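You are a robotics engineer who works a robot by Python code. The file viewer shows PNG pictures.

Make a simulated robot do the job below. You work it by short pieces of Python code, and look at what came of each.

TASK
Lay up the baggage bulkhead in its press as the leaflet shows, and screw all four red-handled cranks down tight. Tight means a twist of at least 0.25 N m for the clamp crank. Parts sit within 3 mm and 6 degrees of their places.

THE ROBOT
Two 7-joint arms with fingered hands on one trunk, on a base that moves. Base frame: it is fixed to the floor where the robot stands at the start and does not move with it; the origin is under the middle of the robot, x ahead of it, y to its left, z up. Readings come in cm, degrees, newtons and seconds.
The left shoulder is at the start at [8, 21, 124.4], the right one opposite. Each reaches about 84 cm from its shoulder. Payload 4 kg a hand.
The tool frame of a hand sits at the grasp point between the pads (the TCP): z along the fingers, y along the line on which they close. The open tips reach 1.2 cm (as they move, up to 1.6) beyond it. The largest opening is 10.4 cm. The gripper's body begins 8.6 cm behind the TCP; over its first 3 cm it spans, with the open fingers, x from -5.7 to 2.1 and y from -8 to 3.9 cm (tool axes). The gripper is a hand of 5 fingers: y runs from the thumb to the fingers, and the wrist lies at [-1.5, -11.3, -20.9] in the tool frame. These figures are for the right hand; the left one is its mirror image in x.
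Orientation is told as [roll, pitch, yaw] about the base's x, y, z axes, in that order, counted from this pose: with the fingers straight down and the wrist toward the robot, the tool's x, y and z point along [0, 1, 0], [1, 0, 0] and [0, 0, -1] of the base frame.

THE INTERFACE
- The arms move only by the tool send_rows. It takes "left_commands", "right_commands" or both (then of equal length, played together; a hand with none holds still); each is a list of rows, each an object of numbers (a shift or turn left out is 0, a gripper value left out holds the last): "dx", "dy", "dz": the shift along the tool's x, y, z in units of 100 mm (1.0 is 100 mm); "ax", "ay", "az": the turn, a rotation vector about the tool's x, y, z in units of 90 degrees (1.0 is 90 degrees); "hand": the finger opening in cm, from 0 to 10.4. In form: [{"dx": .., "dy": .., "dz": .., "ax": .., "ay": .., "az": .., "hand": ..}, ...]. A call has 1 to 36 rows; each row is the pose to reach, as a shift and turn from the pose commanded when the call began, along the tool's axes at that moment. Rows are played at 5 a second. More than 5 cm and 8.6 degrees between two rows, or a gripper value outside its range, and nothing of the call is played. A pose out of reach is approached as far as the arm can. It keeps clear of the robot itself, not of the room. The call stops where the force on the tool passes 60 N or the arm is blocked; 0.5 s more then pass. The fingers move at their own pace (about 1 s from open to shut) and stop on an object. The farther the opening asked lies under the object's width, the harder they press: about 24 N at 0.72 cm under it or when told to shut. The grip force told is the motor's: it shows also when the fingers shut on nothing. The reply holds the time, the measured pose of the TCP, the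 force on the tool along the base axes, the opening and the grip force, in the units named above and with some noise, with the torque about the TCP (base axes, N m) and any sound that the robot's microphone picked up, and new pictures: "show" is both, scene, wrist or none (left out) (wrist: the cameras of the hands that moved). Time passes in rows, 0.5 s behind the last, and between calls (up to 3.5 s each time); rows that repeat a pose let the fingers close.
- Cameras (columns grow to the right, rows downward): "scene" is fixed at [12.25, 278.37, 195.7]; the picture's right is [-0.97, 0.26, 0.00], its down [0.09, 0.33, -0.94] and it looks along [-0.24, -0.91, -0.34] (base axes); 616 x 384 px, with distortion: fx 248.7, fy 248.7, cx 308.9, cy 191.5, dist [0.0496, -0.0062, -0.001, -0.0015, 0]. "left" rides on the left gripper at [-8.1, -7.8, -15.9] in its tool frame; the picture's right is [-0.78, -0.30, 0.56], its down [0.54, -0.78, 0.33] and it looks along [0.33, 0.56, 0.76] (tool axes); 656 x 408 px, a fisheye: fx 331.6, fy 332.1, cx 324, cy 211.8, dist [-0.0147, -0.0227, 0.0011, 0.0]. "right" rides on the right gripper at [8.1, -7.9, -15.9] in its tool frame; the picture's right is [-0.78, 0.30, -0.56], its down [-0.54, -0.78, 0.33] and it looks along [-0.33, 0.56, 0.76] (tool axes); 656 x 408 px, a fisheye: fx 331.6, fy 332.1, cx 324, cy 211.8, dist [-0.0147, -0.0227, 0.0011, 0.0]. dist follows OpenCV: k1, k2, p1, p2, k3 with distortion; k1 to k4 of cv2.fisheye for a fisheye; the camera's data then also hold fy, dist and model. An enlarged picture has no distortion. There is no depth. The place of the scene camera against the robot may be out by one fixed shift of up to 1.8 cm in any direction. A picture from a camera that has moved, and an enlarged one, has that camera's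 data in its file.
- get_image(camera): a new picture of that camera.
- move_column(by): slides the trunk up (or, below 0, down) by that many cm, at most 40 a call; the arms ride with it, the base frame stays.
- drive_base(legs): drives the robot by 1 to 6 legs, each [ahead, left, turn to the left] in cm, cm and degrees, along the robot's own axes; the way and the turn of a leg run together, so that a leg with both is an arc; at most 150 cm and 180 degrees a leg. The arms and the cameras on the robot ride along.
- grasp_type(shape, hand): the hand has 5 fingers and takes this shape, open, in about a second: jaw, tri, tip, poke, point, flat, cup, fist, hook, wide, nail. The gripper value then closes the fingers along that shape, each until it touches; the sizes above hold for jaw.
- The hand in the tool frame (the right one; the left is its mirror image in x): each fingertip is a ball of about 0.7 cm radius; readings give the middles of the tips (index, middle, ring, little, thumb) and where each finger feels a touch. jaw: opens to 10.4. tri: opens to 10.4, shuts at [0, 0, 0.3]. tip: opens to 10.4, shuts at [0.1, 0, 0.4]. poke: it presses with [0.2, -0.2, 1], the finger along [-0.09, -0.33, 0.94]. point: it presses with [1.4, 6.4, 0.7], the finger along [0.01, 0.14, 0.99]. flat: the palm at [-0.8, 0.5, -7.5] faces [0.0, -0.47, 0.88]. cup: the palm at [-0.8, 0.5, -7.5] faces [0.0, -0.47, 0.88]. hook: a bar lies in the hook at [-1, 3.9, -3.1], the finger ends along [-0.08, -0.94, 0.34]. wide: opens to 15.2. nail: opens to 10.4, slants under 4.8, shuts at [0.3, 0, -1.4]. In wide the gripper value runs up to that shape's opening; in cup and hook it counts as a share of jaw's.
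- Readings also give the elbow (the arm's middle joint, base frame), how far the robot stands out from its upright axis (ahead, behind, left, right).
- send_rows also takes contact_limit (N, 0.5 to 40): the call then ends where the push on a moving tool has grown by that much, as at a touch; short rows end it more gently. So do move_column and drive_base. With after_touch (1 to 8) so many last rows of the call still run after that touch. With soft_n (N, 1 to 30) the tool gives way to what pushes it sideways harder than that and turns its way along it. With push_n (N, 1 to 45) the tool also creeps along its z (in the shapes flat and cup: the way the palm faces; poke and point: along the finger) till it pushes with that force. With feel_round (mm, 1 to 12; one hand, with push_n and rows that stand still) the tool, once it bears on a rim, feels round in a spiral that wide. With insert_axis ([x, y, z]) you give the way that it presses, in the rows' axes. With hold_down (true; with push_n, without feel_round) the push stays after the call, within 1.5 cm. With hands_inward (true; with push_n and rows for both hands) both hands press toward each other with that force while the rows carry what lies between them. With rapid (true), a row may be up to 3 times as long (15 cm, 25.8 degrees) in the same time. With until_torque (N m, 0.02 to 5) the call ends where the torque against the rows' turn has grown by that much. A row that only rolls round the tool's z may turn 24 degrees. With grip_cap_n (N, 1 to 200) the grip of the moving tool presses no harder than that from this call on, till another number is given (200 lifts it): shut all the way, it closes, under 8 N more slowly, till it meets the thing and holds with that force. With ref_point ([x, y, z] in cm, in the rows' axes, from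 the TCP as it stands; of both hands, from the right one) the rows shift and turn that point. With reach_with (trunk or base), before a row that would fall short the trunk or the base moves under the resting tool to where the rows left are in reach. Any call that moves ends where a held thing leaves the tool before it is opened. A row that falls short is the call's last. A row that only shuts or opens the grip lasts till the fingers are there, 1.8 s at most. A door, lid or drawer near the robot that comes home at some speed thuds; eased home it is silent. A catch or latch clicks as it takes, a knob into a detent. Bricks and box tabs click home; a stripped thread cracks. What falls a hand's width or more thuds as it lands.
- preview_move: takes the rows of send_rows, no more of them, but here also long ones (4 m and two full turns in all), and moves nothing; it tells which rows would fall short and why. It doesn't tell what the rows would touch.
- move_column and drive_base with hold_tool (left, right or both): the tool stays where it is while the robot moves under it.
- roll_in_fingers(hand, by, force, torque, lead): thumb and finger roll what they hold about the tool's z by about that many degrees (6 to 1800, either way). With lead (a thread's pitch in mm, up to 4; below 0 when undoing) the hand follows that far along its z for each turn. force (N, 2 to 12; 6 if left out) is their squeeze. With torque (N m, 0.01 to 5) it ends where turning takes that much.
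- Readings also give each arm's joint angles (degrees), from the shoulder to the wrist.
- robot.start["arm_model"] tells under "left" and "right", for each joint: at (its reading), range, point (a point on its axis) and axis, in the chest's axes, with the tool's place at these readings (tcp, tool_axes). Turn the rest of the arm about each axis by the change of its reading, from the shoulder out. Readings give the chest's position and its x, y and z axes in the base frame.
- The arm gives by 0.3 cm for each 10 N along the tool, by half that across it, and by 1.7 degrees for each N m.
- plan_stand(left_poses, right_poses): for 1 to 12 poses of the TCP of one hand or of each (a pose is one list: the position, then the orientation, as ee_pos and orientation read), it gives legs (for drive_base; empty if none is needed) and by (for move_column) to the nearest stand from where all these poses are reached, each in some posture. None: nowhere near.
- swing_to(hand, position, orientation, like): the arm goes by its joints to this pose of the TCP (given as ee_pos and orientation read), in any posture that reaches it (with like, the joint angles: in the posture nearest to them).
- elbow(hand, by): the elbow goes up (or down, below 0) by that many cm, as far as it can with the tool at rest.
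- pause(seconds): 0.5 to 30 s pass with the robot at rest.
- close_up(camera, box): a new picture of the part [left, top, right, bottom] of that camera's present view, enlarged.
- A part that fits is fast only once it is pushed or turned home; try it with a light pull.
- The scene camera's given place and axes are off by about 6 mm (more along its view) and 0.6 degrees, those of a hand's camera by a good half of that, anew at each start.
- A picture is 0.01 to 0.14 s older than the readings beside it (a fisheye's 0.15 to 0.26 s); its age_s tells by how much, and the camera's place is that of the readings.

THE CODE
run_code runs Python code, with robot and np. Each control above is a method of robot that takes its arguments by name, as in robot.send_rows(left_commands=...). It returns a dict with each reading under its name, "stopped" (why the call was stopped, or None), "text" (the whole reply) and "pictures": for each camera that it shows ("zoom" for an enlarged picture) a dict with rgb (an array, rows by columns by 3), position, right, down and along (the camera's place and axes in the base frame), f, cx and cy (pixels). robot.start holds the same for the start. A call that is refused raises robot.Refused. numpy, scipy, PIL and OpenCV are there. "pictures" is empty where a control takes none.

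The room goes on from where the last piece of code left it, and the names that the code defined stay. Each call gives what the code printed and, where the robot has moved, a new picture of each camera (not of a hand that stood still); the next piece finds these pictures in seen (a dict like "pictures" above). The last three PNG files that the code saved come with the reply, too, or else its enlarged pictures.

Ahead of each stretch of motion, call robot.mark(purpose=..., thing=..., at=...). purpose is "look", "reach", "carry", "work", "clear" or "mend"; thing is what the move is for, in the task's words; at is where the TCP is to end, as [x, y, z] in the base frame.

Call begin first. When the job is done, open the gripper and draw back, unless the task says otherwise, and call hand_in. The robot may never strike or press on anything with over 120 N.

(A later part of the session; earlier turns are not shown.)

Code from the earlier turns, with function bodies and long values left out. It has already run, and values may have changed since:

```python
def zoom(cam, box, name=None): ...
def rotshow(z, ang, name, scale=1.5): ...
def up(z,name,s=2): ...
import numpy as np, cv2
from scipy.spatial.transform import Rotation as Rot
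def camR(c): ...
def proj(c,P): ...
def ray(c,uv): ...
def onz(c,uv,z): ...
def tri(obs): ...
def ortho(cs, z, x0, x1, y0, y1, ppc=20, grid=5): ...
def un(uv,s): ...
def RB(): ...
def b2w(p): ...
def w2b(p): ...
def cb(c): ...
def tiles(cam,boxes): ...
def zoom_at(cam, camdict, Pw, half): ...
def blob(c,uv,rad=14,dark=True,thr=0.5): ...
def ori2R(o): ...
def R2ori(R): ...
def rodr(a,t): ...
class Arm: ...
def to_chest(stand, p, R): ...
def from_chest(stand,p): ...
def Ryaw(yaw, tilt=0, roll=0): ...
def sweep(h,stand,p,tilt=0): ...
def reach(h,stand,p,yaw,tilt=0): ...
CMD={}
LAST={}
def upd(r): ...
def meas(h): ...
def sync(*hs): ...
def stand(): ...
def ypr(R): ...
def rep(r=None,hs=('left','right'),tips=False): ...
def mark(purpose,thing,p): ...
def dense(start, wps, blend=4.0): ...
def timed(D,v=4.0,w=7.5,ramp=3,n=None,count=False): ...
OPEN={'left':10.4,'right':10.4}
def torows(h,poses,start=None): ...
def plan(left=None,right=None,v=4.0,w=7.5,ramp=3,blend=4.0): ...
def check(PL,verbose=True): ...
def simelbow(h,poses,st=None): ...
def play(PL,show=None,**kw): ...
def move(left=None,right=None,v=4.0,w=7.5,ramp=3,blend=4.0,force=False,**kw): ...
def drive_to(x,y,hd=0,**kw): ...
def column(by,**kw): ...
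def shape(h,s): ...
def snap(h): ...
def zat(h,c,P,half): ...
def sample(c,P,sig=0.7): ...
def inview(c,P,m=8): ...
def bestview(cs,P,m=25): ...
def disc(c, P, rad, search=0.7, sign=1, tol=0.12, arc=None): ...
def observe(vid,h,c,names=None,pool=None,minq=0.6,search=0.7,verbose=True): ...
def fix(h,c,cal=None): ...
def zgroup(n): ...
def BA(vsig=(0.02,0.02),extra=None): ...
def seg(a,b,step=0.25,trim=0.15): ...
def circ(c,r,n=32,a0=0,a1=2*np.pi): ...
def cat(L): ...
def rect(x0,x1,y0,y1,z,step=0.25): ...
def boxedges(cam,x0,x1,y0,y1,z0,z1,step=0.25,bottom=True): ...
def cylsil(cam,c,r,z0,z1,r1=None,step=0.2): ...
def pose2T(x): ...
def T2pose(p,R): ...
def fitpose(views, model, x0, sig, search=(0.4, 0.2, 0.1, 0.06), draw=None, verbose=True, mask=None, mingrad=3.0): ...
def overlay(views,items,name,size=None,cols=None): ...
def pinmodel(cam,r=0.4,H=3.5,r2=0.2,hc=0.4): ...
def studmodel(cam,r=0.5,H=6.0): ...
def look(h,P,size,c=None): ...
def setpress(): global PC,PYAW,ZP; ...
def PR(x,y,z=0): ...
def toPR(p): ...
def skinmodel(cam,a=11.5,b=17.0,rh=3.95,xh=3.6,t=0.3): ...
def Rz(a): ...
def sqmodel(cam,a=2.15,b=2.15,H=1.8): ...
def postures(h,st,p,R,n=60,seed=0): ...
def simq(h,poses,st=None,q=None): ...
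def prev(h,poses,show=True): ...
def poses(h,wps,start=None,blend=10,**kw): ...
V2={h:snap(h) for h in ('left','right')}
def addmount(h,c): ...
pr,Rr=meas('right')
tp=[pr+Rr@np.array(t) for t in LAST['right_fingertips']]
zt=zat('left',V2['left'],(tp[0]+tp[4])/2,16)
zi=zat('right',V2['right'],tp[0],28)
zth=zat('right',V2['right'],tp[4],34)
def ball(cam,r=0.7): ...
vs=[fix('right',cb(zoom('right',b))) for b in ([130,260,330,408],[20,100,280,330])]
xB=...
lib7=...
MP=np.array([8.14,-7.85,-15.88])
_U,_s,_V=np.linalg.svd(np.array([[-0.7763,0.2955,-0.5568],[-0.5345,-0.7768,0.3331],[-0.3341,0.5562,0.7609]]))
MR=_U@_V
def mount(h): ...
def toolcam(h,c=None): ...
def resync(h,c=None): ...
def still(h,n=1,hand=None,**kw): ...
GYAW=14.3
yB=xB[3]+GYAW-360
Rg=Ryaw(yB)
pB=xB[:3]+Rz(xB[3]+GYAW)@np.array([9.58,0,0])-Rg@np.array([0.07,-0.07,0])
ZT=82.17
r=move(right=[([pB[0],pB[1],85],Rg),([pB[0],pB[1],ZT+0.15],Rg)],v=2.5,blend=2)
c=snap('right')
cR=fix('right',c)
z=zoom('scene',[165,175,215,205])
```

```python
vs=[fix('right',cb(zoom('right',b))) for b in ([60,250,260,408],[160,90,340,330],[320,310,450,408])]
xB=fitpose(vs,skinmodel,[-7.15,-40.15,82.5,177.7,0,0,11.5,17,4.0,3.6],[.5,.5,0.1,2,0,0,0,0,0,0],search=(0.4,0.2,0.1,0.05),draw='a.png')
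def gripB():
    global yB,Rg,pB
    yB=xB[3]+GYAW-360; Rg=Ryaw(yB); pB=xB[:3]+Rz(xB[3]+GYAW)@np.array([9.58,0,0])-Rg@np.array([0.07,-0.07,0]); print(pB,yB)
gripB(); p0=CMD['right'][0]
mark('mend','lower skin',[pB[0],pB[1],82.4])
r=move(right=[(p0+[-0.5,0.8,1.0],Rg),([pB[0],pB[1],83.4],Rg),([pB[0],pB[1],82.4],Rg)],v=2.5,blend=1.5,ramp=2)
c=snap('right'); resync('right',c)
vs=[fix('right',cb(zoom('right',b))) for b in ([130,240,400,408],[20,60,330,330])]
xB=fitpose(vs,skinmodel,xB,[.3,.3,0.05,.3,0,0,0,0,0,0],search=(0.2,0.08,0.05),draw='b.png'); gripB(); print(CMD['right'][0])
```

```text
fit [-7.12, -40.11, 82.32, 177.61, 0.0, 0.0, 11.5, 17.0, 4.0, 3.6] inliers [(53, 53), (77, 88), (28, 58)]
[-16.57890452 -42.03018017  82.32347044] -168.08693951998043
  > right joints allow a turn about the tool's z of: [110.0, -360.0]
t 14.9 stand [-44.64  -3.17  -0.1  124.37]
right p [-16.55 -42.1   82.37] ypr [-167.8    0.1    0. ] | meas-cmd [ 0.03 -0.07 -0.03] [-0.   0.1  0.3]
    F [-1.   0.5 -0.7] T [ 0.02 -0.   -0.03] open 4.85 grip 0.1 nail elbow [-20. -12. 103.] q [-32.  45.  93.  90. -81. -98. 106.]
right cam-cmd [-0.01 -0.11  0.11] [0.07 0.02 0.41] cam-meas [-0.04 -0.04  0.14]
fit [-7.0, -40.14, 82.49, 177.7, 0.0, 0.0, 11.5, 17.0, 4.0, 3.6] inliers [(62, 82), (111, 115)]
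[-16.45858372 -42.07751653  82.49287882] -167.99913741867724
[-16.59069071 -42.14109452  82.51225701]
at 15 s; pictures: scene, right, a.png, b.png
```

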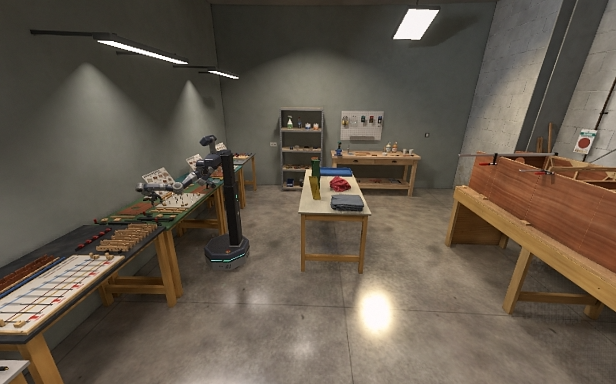

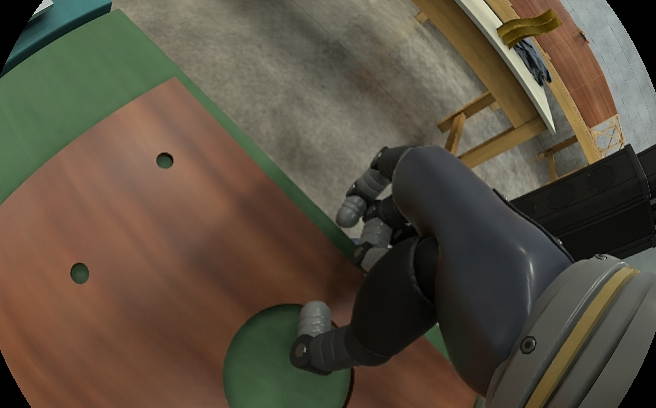

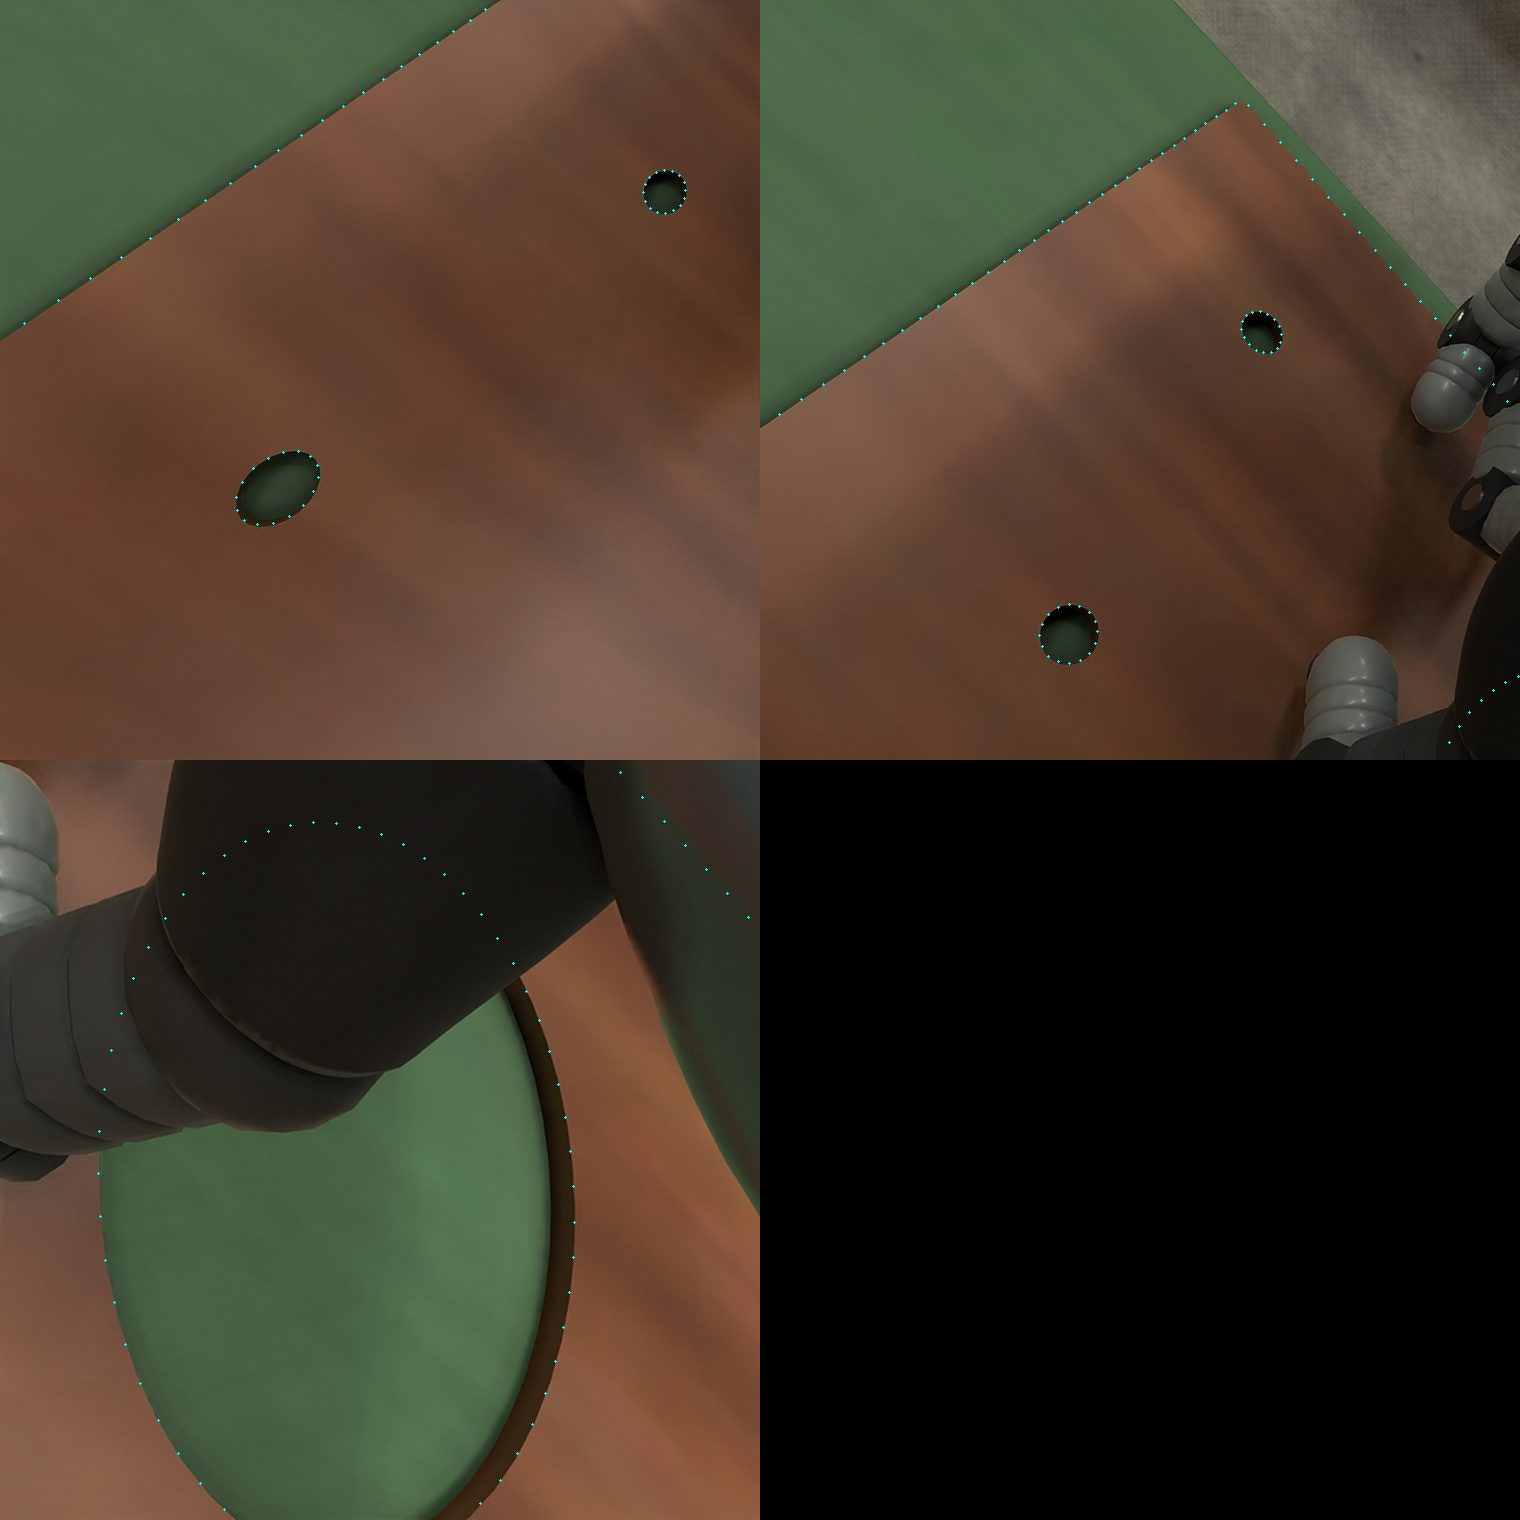

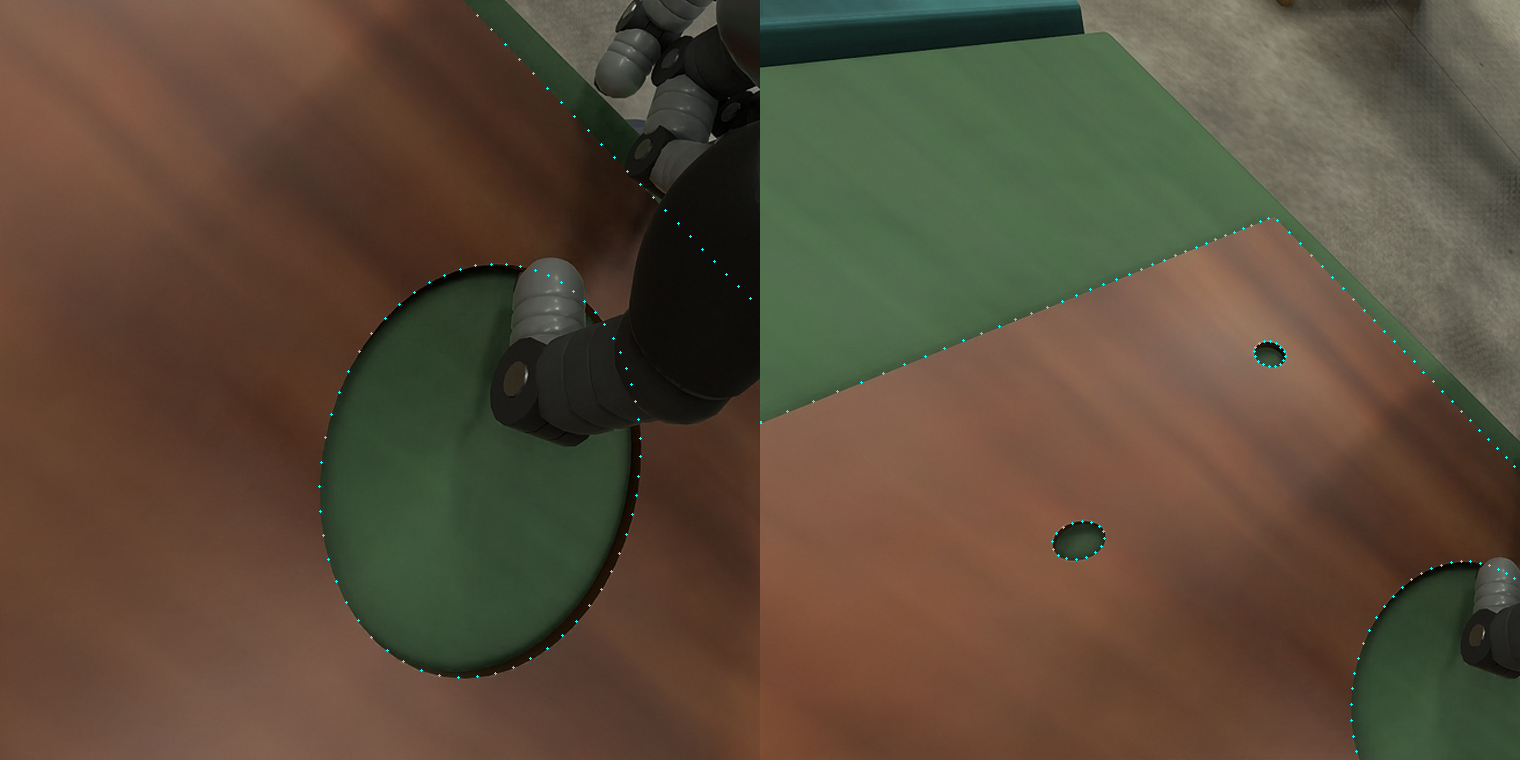

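```python
mark('reach','lower skin',[pB[0],pB[1],81.6])
r=move(right=[([pB[0],pB[1],82.1],Rg),([pB[0],pB[1],81.2],Rg)],v=0.25,blend=0.2,ramp=0,contact_limit=3.0); print(LAST['right_fingertips'])
c=snap('right'); z=look('right',[pB[0],pB[1],82.5],5,c); up(z,'a.png',1.5)
z=zat('left',snap('left'),[pB[0],pB[1],83],18); up(z,'b.png',1.5)
```

```text
STOPPED: stopped in row 6 (right hand): the force on the tool changed by as much as was asked; the commanded pose now lies on the row's line, as far along as the tool got
  > right_touch: [-, -, -, -, [-0.33, -2.72, -0.54]]
  > right joints allow a turn about the tool's z of: [100.0, -110.0]
  > stopped in row 6 (right hand): the force on the tool changed by as much as was asked; the commanded pose now lies on the row's line, as far along as the tool got
t 16.7 stand [-44.64  -3.17  -0.1  124.37]
right p [-16.36 -42.02  81.41] ypr [-168.3   -0.1    0. ] | meas-cmd [0. 0. 0.] [0. 0. 0.]
    F [-0.1  0.3  0.6] T [-0.01  0.01 -0.01] open 4.85 grip 0.1 nail elbow [-20. -12. 103.] q [-31.  45.  94.  88. -80. -98. 108.]
[[0.1, 3.06, -1.35], [-0.89, -0.4, -4.71], [-2.47, -0.62, -5.49], [-3.74, -0.76, -6.12], [0.03, -3.22, -1.37]]
at 17 s; pictures: scene, right, a.png, b.png
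```

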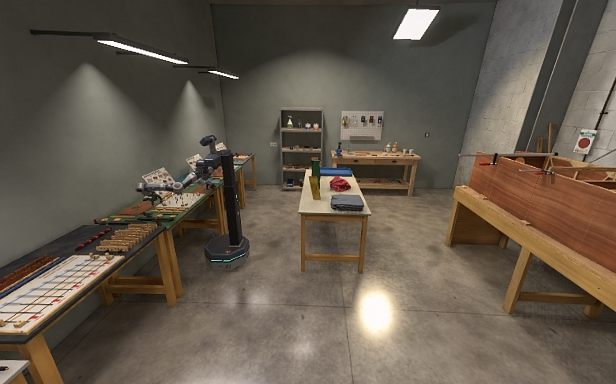

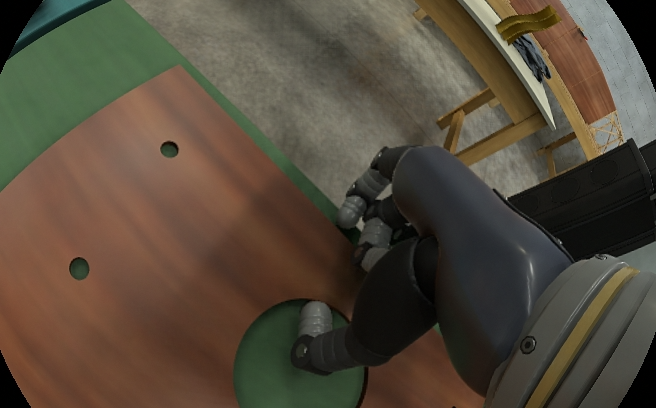

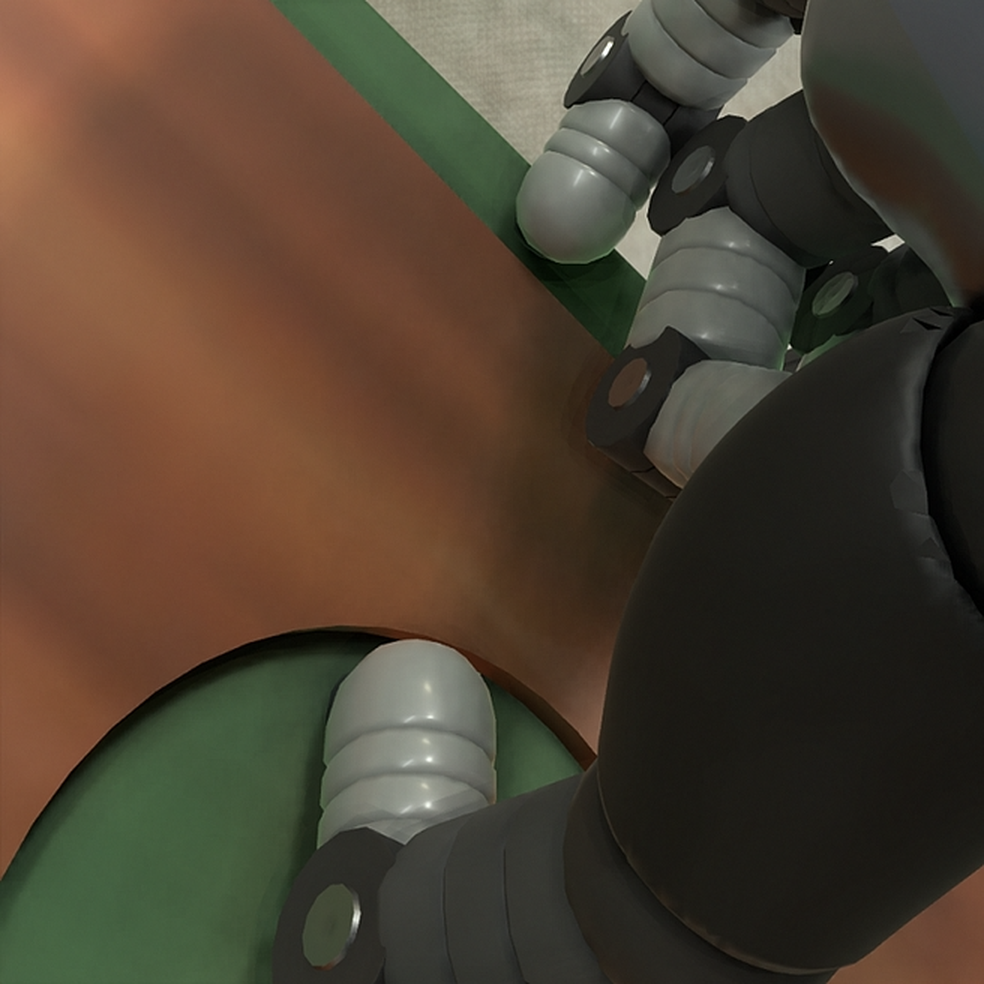

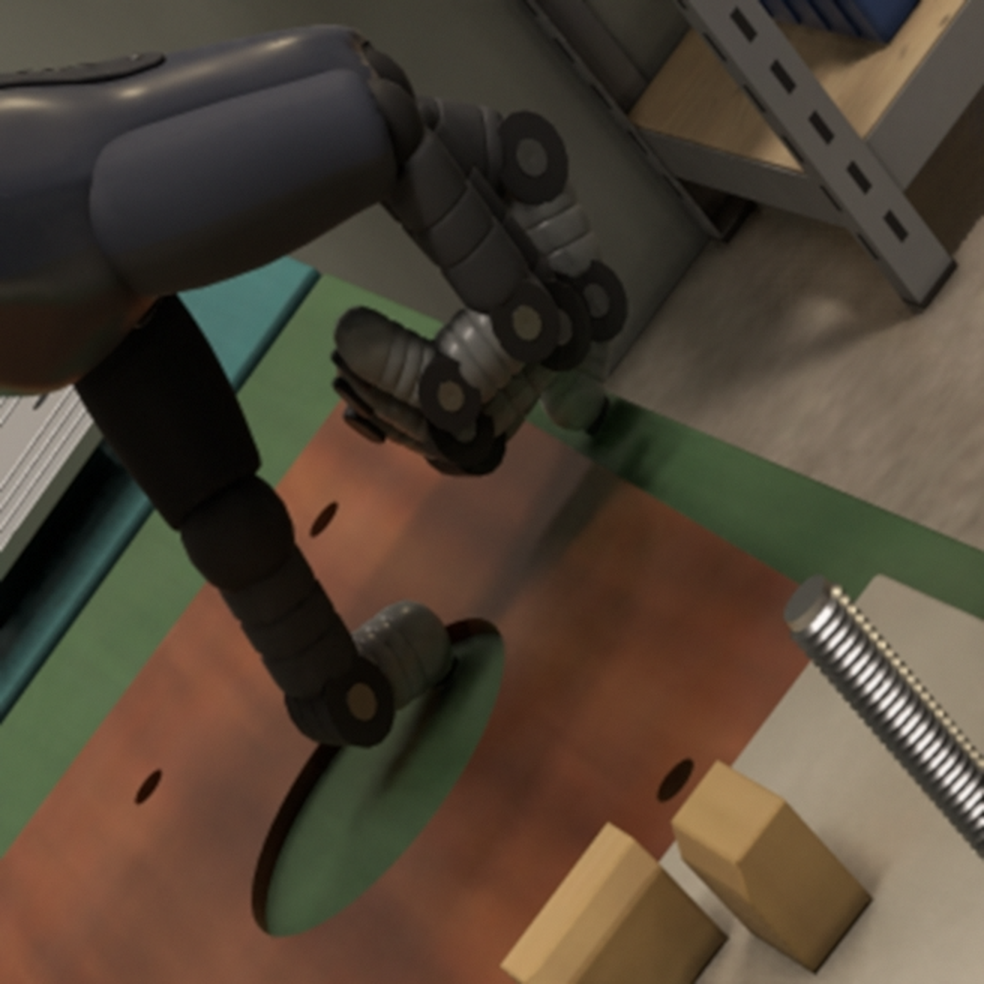

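```python
r=upd(robot.send_rows(right_commands=[{'hand':0.0},{'hand':0.0},{'hand':0.0}],push_n=3,grip_cap_n=16)); OPEN['right']=0; rep(r,('right',),True)
c=snap('right'); resync('right',c); z=look('right',[pB[0],pB[1],82.5],5,c); up(z,'a.png',1.5)
z=zat('left',snap('left'),[pB[0],pB[1],83],18); up(z,'b.png',1.5)
```

```text
> left_mean force: [-0.2, 0.09, 0.0]
  > right_mean force: [-0.38, 1.27, 3.67]
  > right_touch: [[0.48, 2.06, -0.78], -, -, -, [0.12, -2.08, -0.72]]
  > right joints allow a turn about the tool's z of: [100.0, -110.0]
t 18.6 stand [-44.64  -3.17  -0.1  124.27]
right p [-16.39 -41.97  81.41] ypr [-168.2    0.3    0. ] | meas-cmd [-0.03  0.04  0.  ] [-0.1  0.4  0.1]
    F [-0.3  1.9  3.6] T [-0.05  0.03  0.05] open 3.68 grip 15.9 nail elbow [-20. -12. 103.] q [-31.  45.  94.  88. -80. -98. 108.]
    tips [[0.21, 2.49, -1.42], [-0.88, -0.25, -5.82], [-2.46, -0.65, -6.44], [-3.77, -0.61, -6.96], [0.01, -2.68, -1.49]]
right cam-cmd [-0.1   0.07  0.01] [-0.05  0.27  0.11] cam-meas [-0.07  0.03  0.01]
at 19 s; pictures: scene, right, a.png, b.png
```

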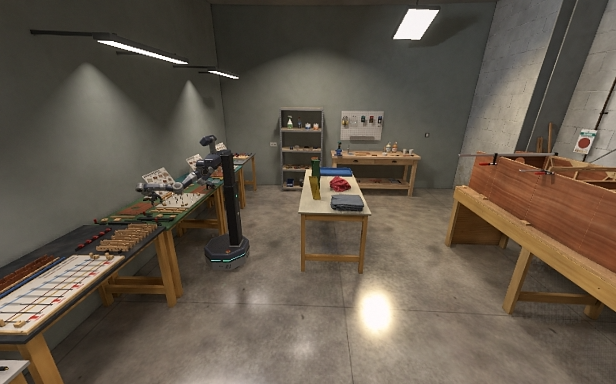

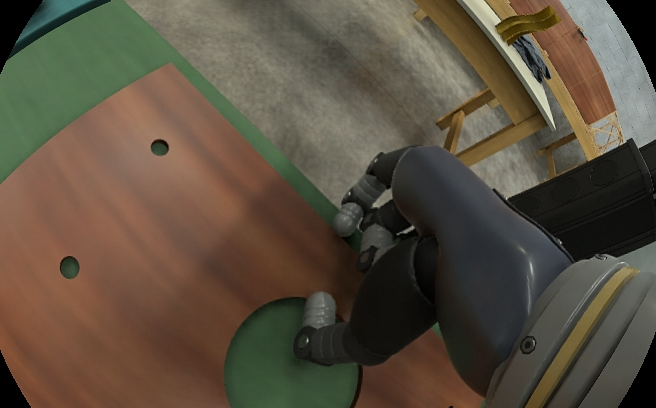

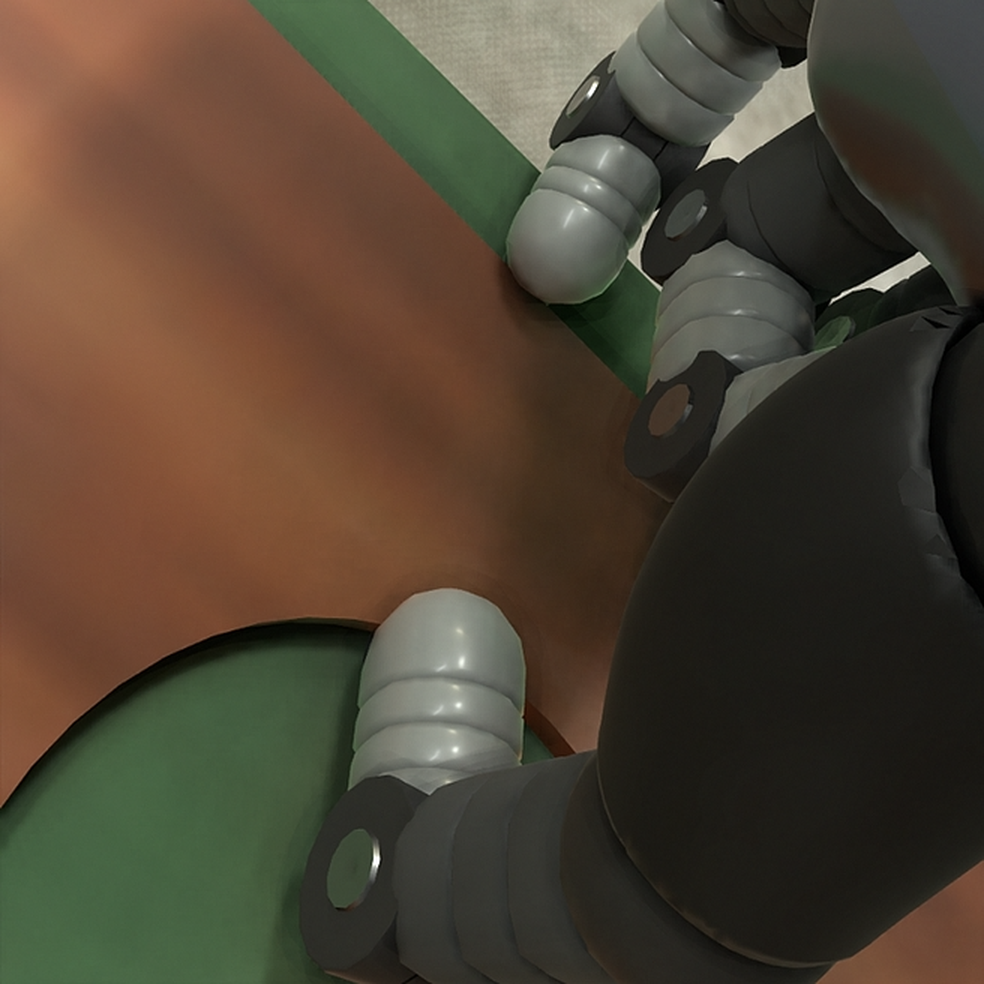

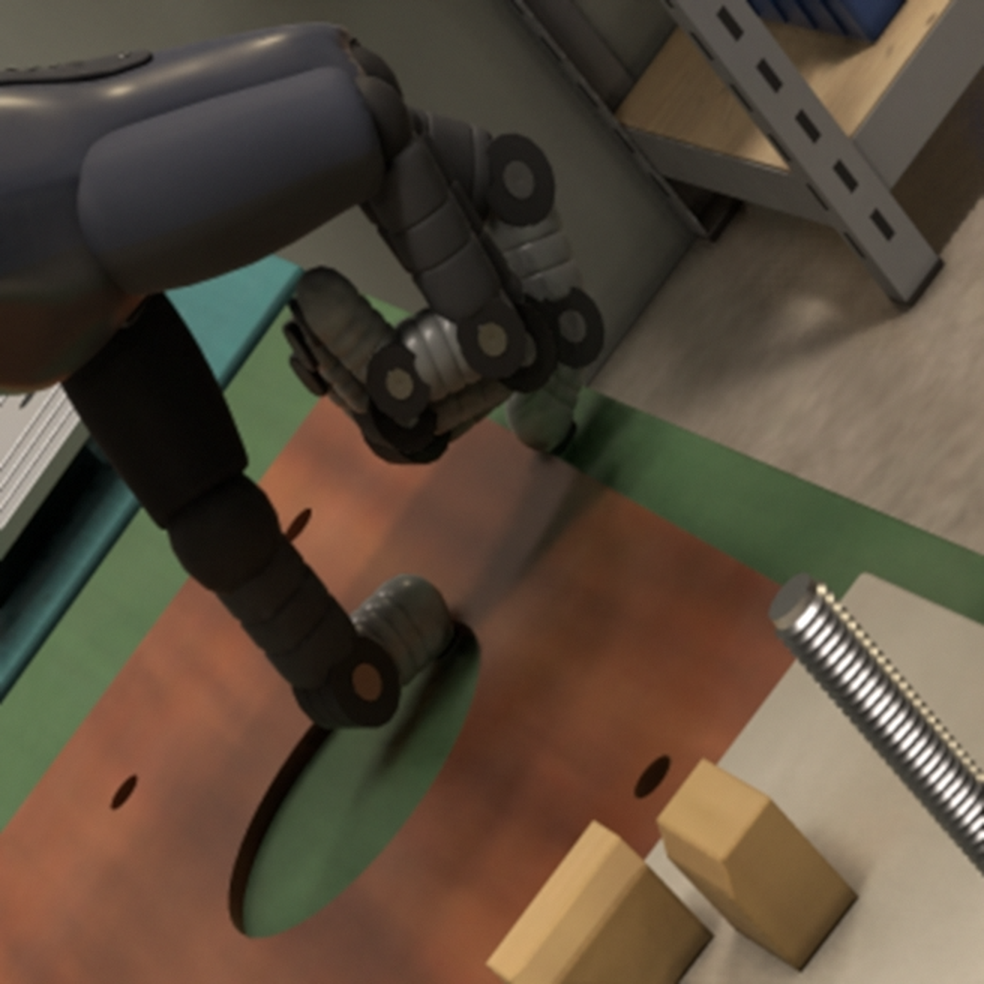

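```python
p0,Rc=CMD['right']
mark('carry','lower skin',p0+[0,0,2.5])
r=move(right=[(p0+[0,0,2.5],Rc)],v=0.6,ramp=2); print(LAST['right_fingertips'])
c=snap('right'); resync('right',c)
vs=[fix('right',cb(zoom('right',b))) for b in ([130,240,400,408],[20,60,330,330])]
cl=snap('left'); vl=look('left',[-7,-40,84],15,cl)
overlay(vs+[vl],[(skinmodel,[*(xB[:3]+[0,0,2.4]),*xB[3:]])],'a.png')
```

```text
STOPPED: stopped in row 6 (right hand): the held thing left the tool; the commanded pose is now the measured one
  > right joints allow a turn about the tool's z of: [100.0, -360.0]
  > stopped in row 6 (right hand): the held thing left the tool; the commanded pose is now the measured one
t 20.3 stand [-44.64  -3.17  -0.1  124.31]
right p [-16.27 -42.05  83.27] ypr [-168.2   -0.1    0. ] | meas-cmd [0. 0. 0.] [0. 0. 0.]
    F [0.1 0.3 0. ] T [-0.02  0.04  0.02] open 1.67 grip 0.0 nail elbow [-19. -11. 104.] q [ -32.   46.   92.   90.  -81. -100.  105.]
[[0.36, 1.37, -1.42], [-0.89, -0.31, -4.68], [-2.47, -0.73, -5.57], [-3.66, -0.79, -6.22], [0.38, -1.66, -1.44]]
right cam-cmd [-0.11  0.07 -0.02] [-0.1  -0.14  0.03] cam-meas [-0.11  0.07 -0.02]
at 21 s; pictures: scene, right, a.png
```

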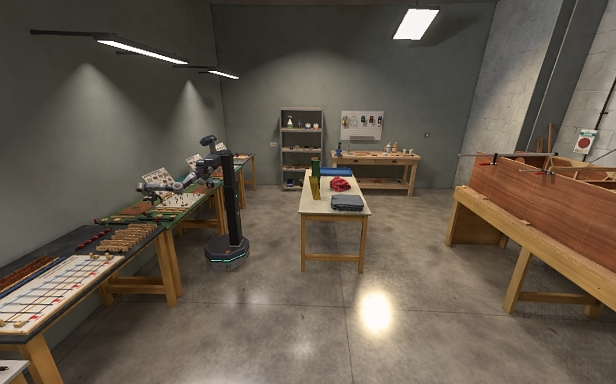

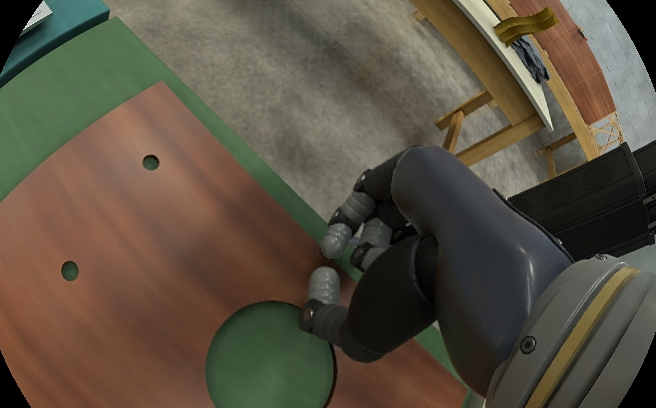

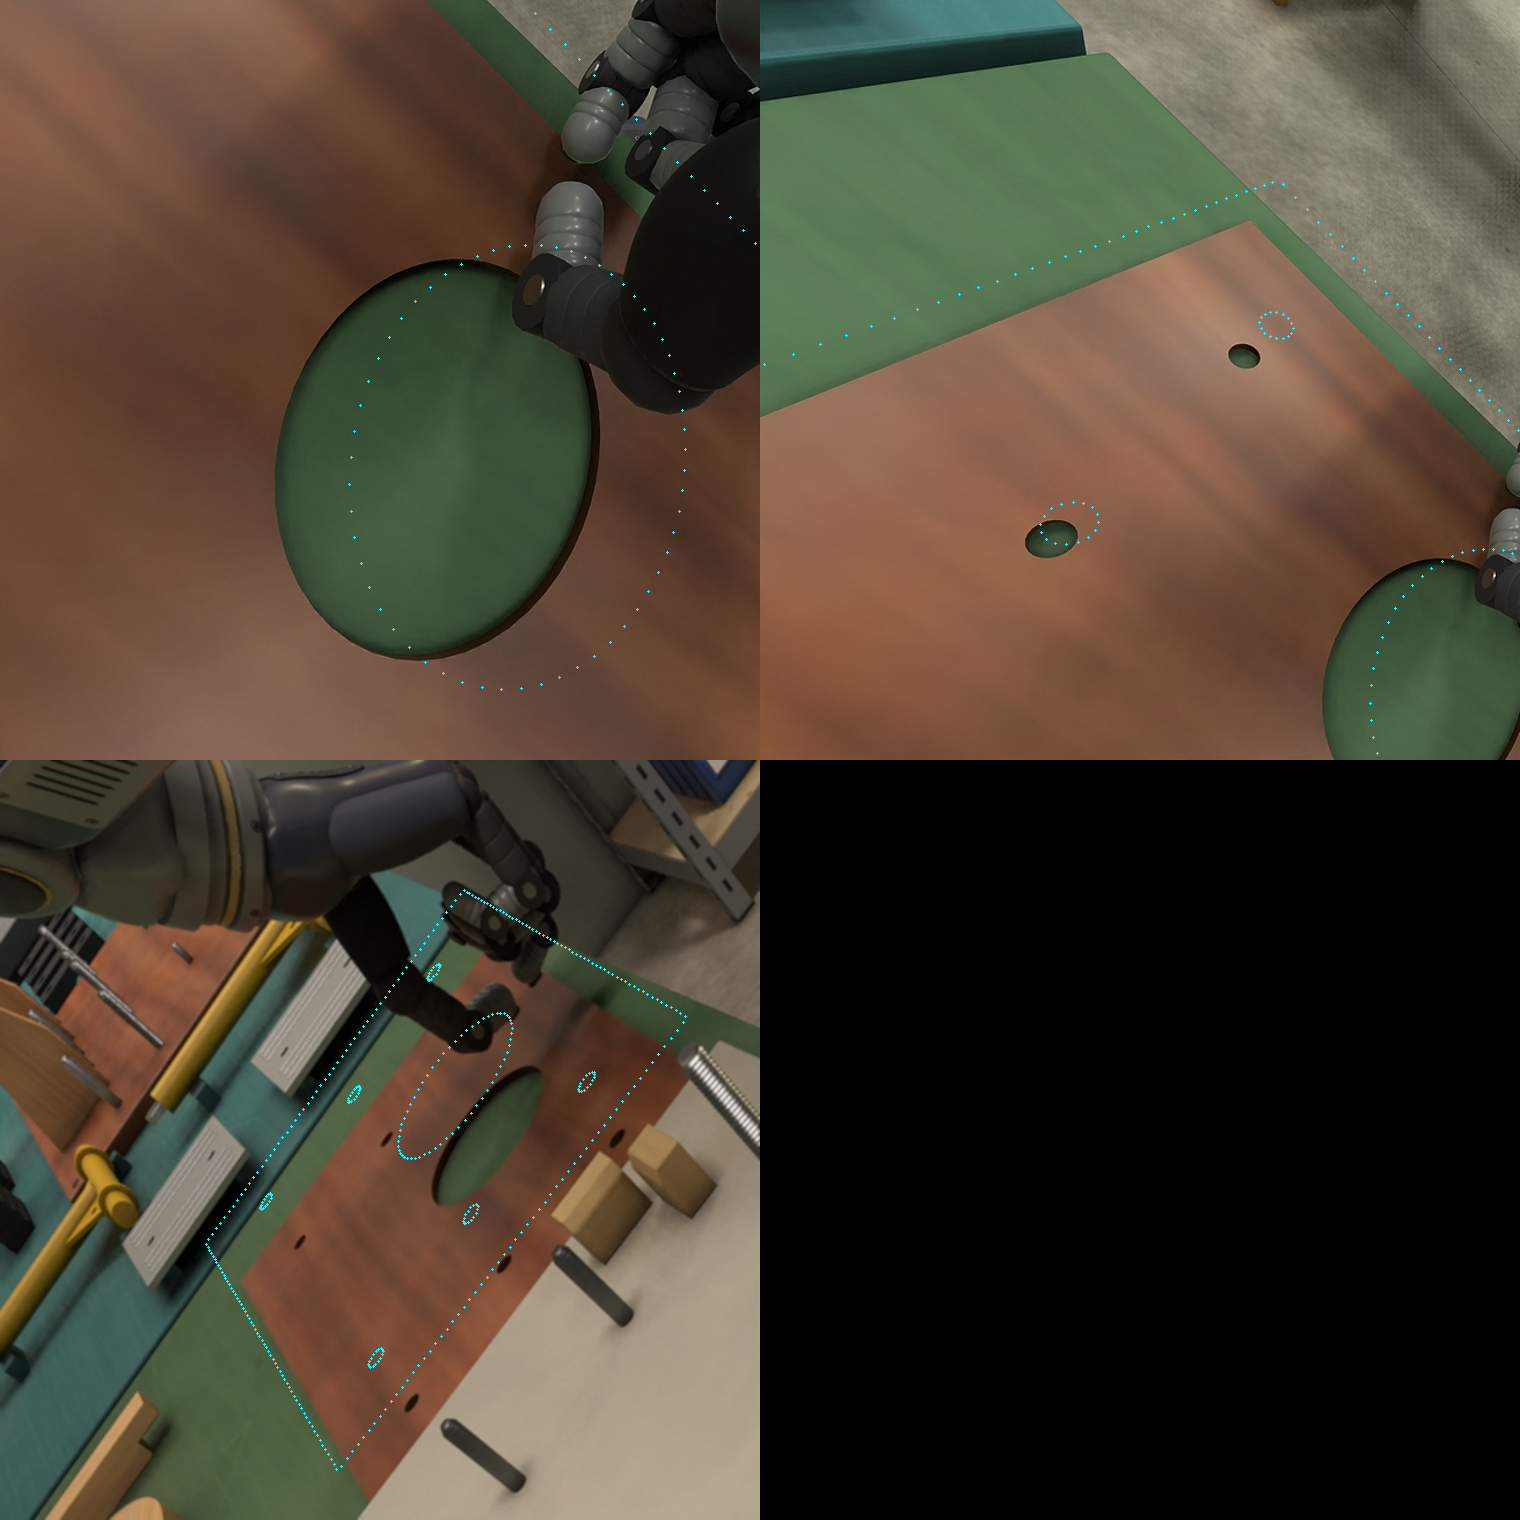

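```python
xB=fitpose(vs,skinmodel,xB+np.r_[0.1,-0.3,-0.1,0,0,0,0,0,0,0],[.5,.5,0.15,2,0,0,0,0,0,0],search=(0.5,0.25,0.1,0.05),draw='a.png')
GYAW=4.0; yB=xB[3]+GYAW-360; Rg=Ryaw(yB); pB=xB[:3]+Rz(xB[3])@np.array([9.28,1.79,0])+Rg@np.array([0,0.08,0]); print(pB,yB)
dirn=Rz(xB[3]+15.8)@np.array([1,0,0])
test=poses('right',[(np.r_[pB[:2],84.6],Rg),(np.r_[pB[:2],83.1],Rg),(np.r_[pB[:2],83.1]+dirn*9,Rg),(np.r_[pB[:2],82.2]+dirn*9,Rg),(np.r_[pB[:2],86]+dirn*9,Rg)],blend=0.1,v=1)
print(simq('right',test)[::3].round(0)); prev('right',test)
```

```text
fit [-6.56, -40.7, 82.42, 177.56, 0.0, 0.0, 11.5, 17.0, 4.0, 3.6] inliers [(65, 85), (115, 122)]
[-15.99057216 -42.09879629  82.4212958 ] -178.44127932290263
[[ -19.  -12.  104.   15.    0.  -30.   46.   91.   89.  -82. -100.  107.]
 [ -17.  -13.  105.   13.    0.  -25.   48.   91.   86.  -82. -102.  113.]
 [ -18.  -13.  104.   14.    0.  -26.   46.   94.   91.  -81. -101.  109.]
 [ -19.  -13.  103.   15.    0.  -27.   44.   96.   95.  -79. -100.  105.]
 [ -20.  -13.  102.   16.    0.  -28.   41.   99.   99.  -77.  -99.  101.]
 [ -20.  -13.  102.   15.    0.  -27.   42.   98.  100.  -78. -100.   99.]
 [ -19.  -13.  103.   13.    0.  -27.   43.   96.  103.  -80. -102.   96.]]
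['every row is in reach']
at 21 s; pictures: scene, a.png
```

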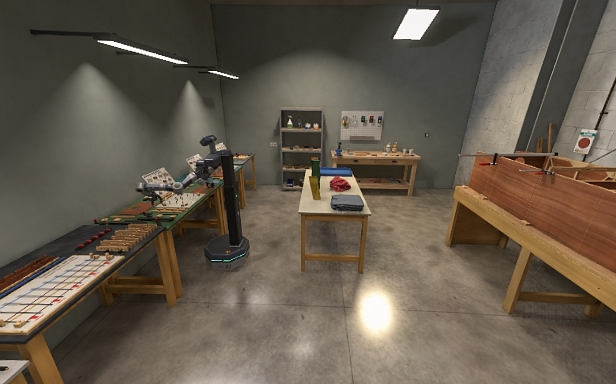

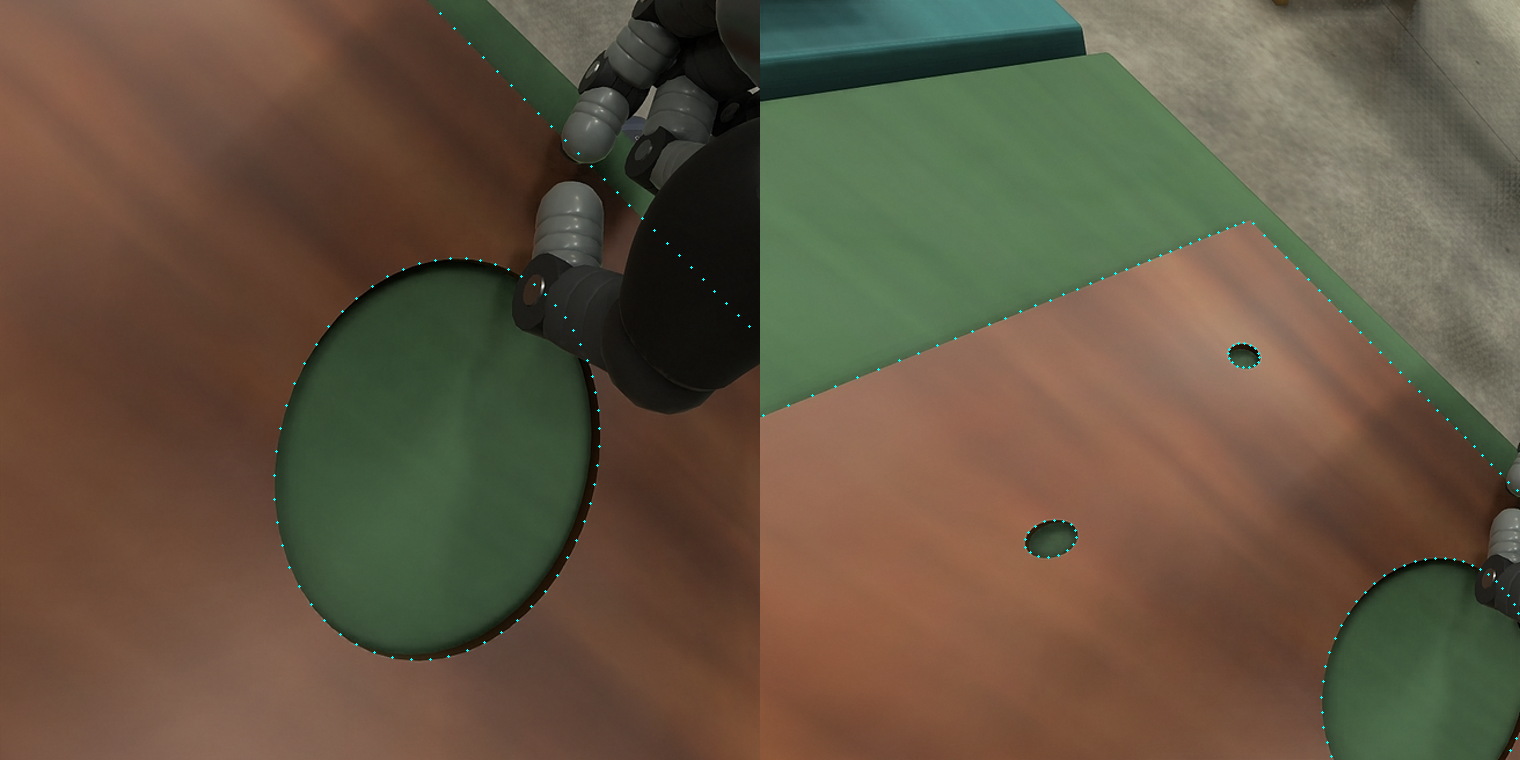

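```python
mark('mend','lower skin',[pB[0],pB[1],83.1])
r=move(right=[(np.r_[pB[:2],85.0],Rg)],v=2,w=5,ramp=2)
shape('right','tri')
r=move(right=[(np.r_[pB[:2],83.9],Rg,5.4)],v=1,ramp=1); print(LAST['right_fingertips'])
r=move(right=[(np.r_[pB[:2],82.7],Rg)],v=0.25,ramp=0,contact_limit=2.5); print(LAST['right_fingertips'])
c=snap('right'); z=look('right',[pB[0],pB[1],82.5],5,c); up(z,'a.png',1.5)
z=zat('left',snap('left'),[pB[0],pB[1],83],18); up(z,'b.png',1.5)
```

```text
> right joints allow a turn about the tool's z of: [90.0, -360.0]
t 22.1 stand [-44.64  -3.17  -0.1  124.29]
right p [-15.86 -42.02  85.22] ypr [-178.4    0.     0.3] | meas-cmd [0.13 0.08 0.22] [-0.3 -0.   0. ]
    F [-0.2 -0.4 -0.5] T [0.01 0.   0.  ] open 0.01 grip 16.5 nail elbow [-16. -13. 106.] q [ -26.   52.   92.   89.  -87. -102.  111.]
t 23.0 stand [-44.64  -3.17  -0.1  124.29]
right p [-15.89 -42.02  85.21] ypr [-178.4    0.     0.3] | meas-cmd [0.1  0.08 0.21] [-0.3 -0.   0. ]
    F [ 0.1  0.4 -0.3] T [-0.01 -0.04  0.02] open 9.25 grip 0.0 tri elbow [-16. -13. 106.] q [ -26.   52.   92.   89.  -87. -102.  111.]
    tips [[0.78, 5.48, 0.44], [-1.14, 4.92, 0.47], [-2.54, -0.66, -5.59], [-3.57, -0.83, -6.39], [0.02, -5.52, 0.36]]
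  > right joints allow a turn about the tool's z of: [90.0, -360.0]
t 24.3 stand [-44.64  -3.17  -0.1  124.29]
right p [-15.92 -42.18  84.02] ypr [-178.4    0.     0.3] | meas-cmd [ 0.07 -0.08  0.12] [-0.3 -0.   0. ]
    F [-0.1  1.1  0.2] T [ 0.    0.02 -0.01] open 5.88 grip 7.2 tri elbow [-16. -13. 106.] q [ -25.   51.   93.   87.  -86. -101.  112.]
[[0.83, 3.52, 0.31], [-0.93, 3.64, 0.37], [-2.54, -0.66, -5.59], [-3.74, -0.82, -6.14], [0.02, -3.58, 0.29]]
STOPPED: stopped in row 5 (right hand): the force on the tool changed by as much as was asked; the commanded pose now lies on the row's line, as far along as the tool got
  > right_touch: [-, [-1.25, 3.33, 1.18], -, -, -]
  > right joints allow a turn about the tool's z of: [90.0, -360.0]
  > stopped in row 5 (right hand): the force on the tool changed by as much as was asked; the commanded pose now lies on the row's line, as far along as the tool got
t 25.9 stand [-44.64  -3.17  -0.1  124.29]
right p [-15.96 -42.1   83.21] ypr [-178.4    0.     0.3] | meas-cmd [0. 0. 0.] [0. 0. 0.]
    F [-1.1 -0.   0.2] T [-0.03  0.01  0.01] open 5.36 grip 0.1 tri elbow [-17. -13. 105.] q [ -25.   51.   93.   86.  -85. -100.  113.]
[[0.84, 3.24, 0.46], [-0.89, 3.41, 0.37], [-2.5, -0.72, -5.49], [-3.72, -0.86, -6.0], [-0.03, -3.58, 0.27]]
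at 26 s; pictures: scene, right, a.png, b.png
```

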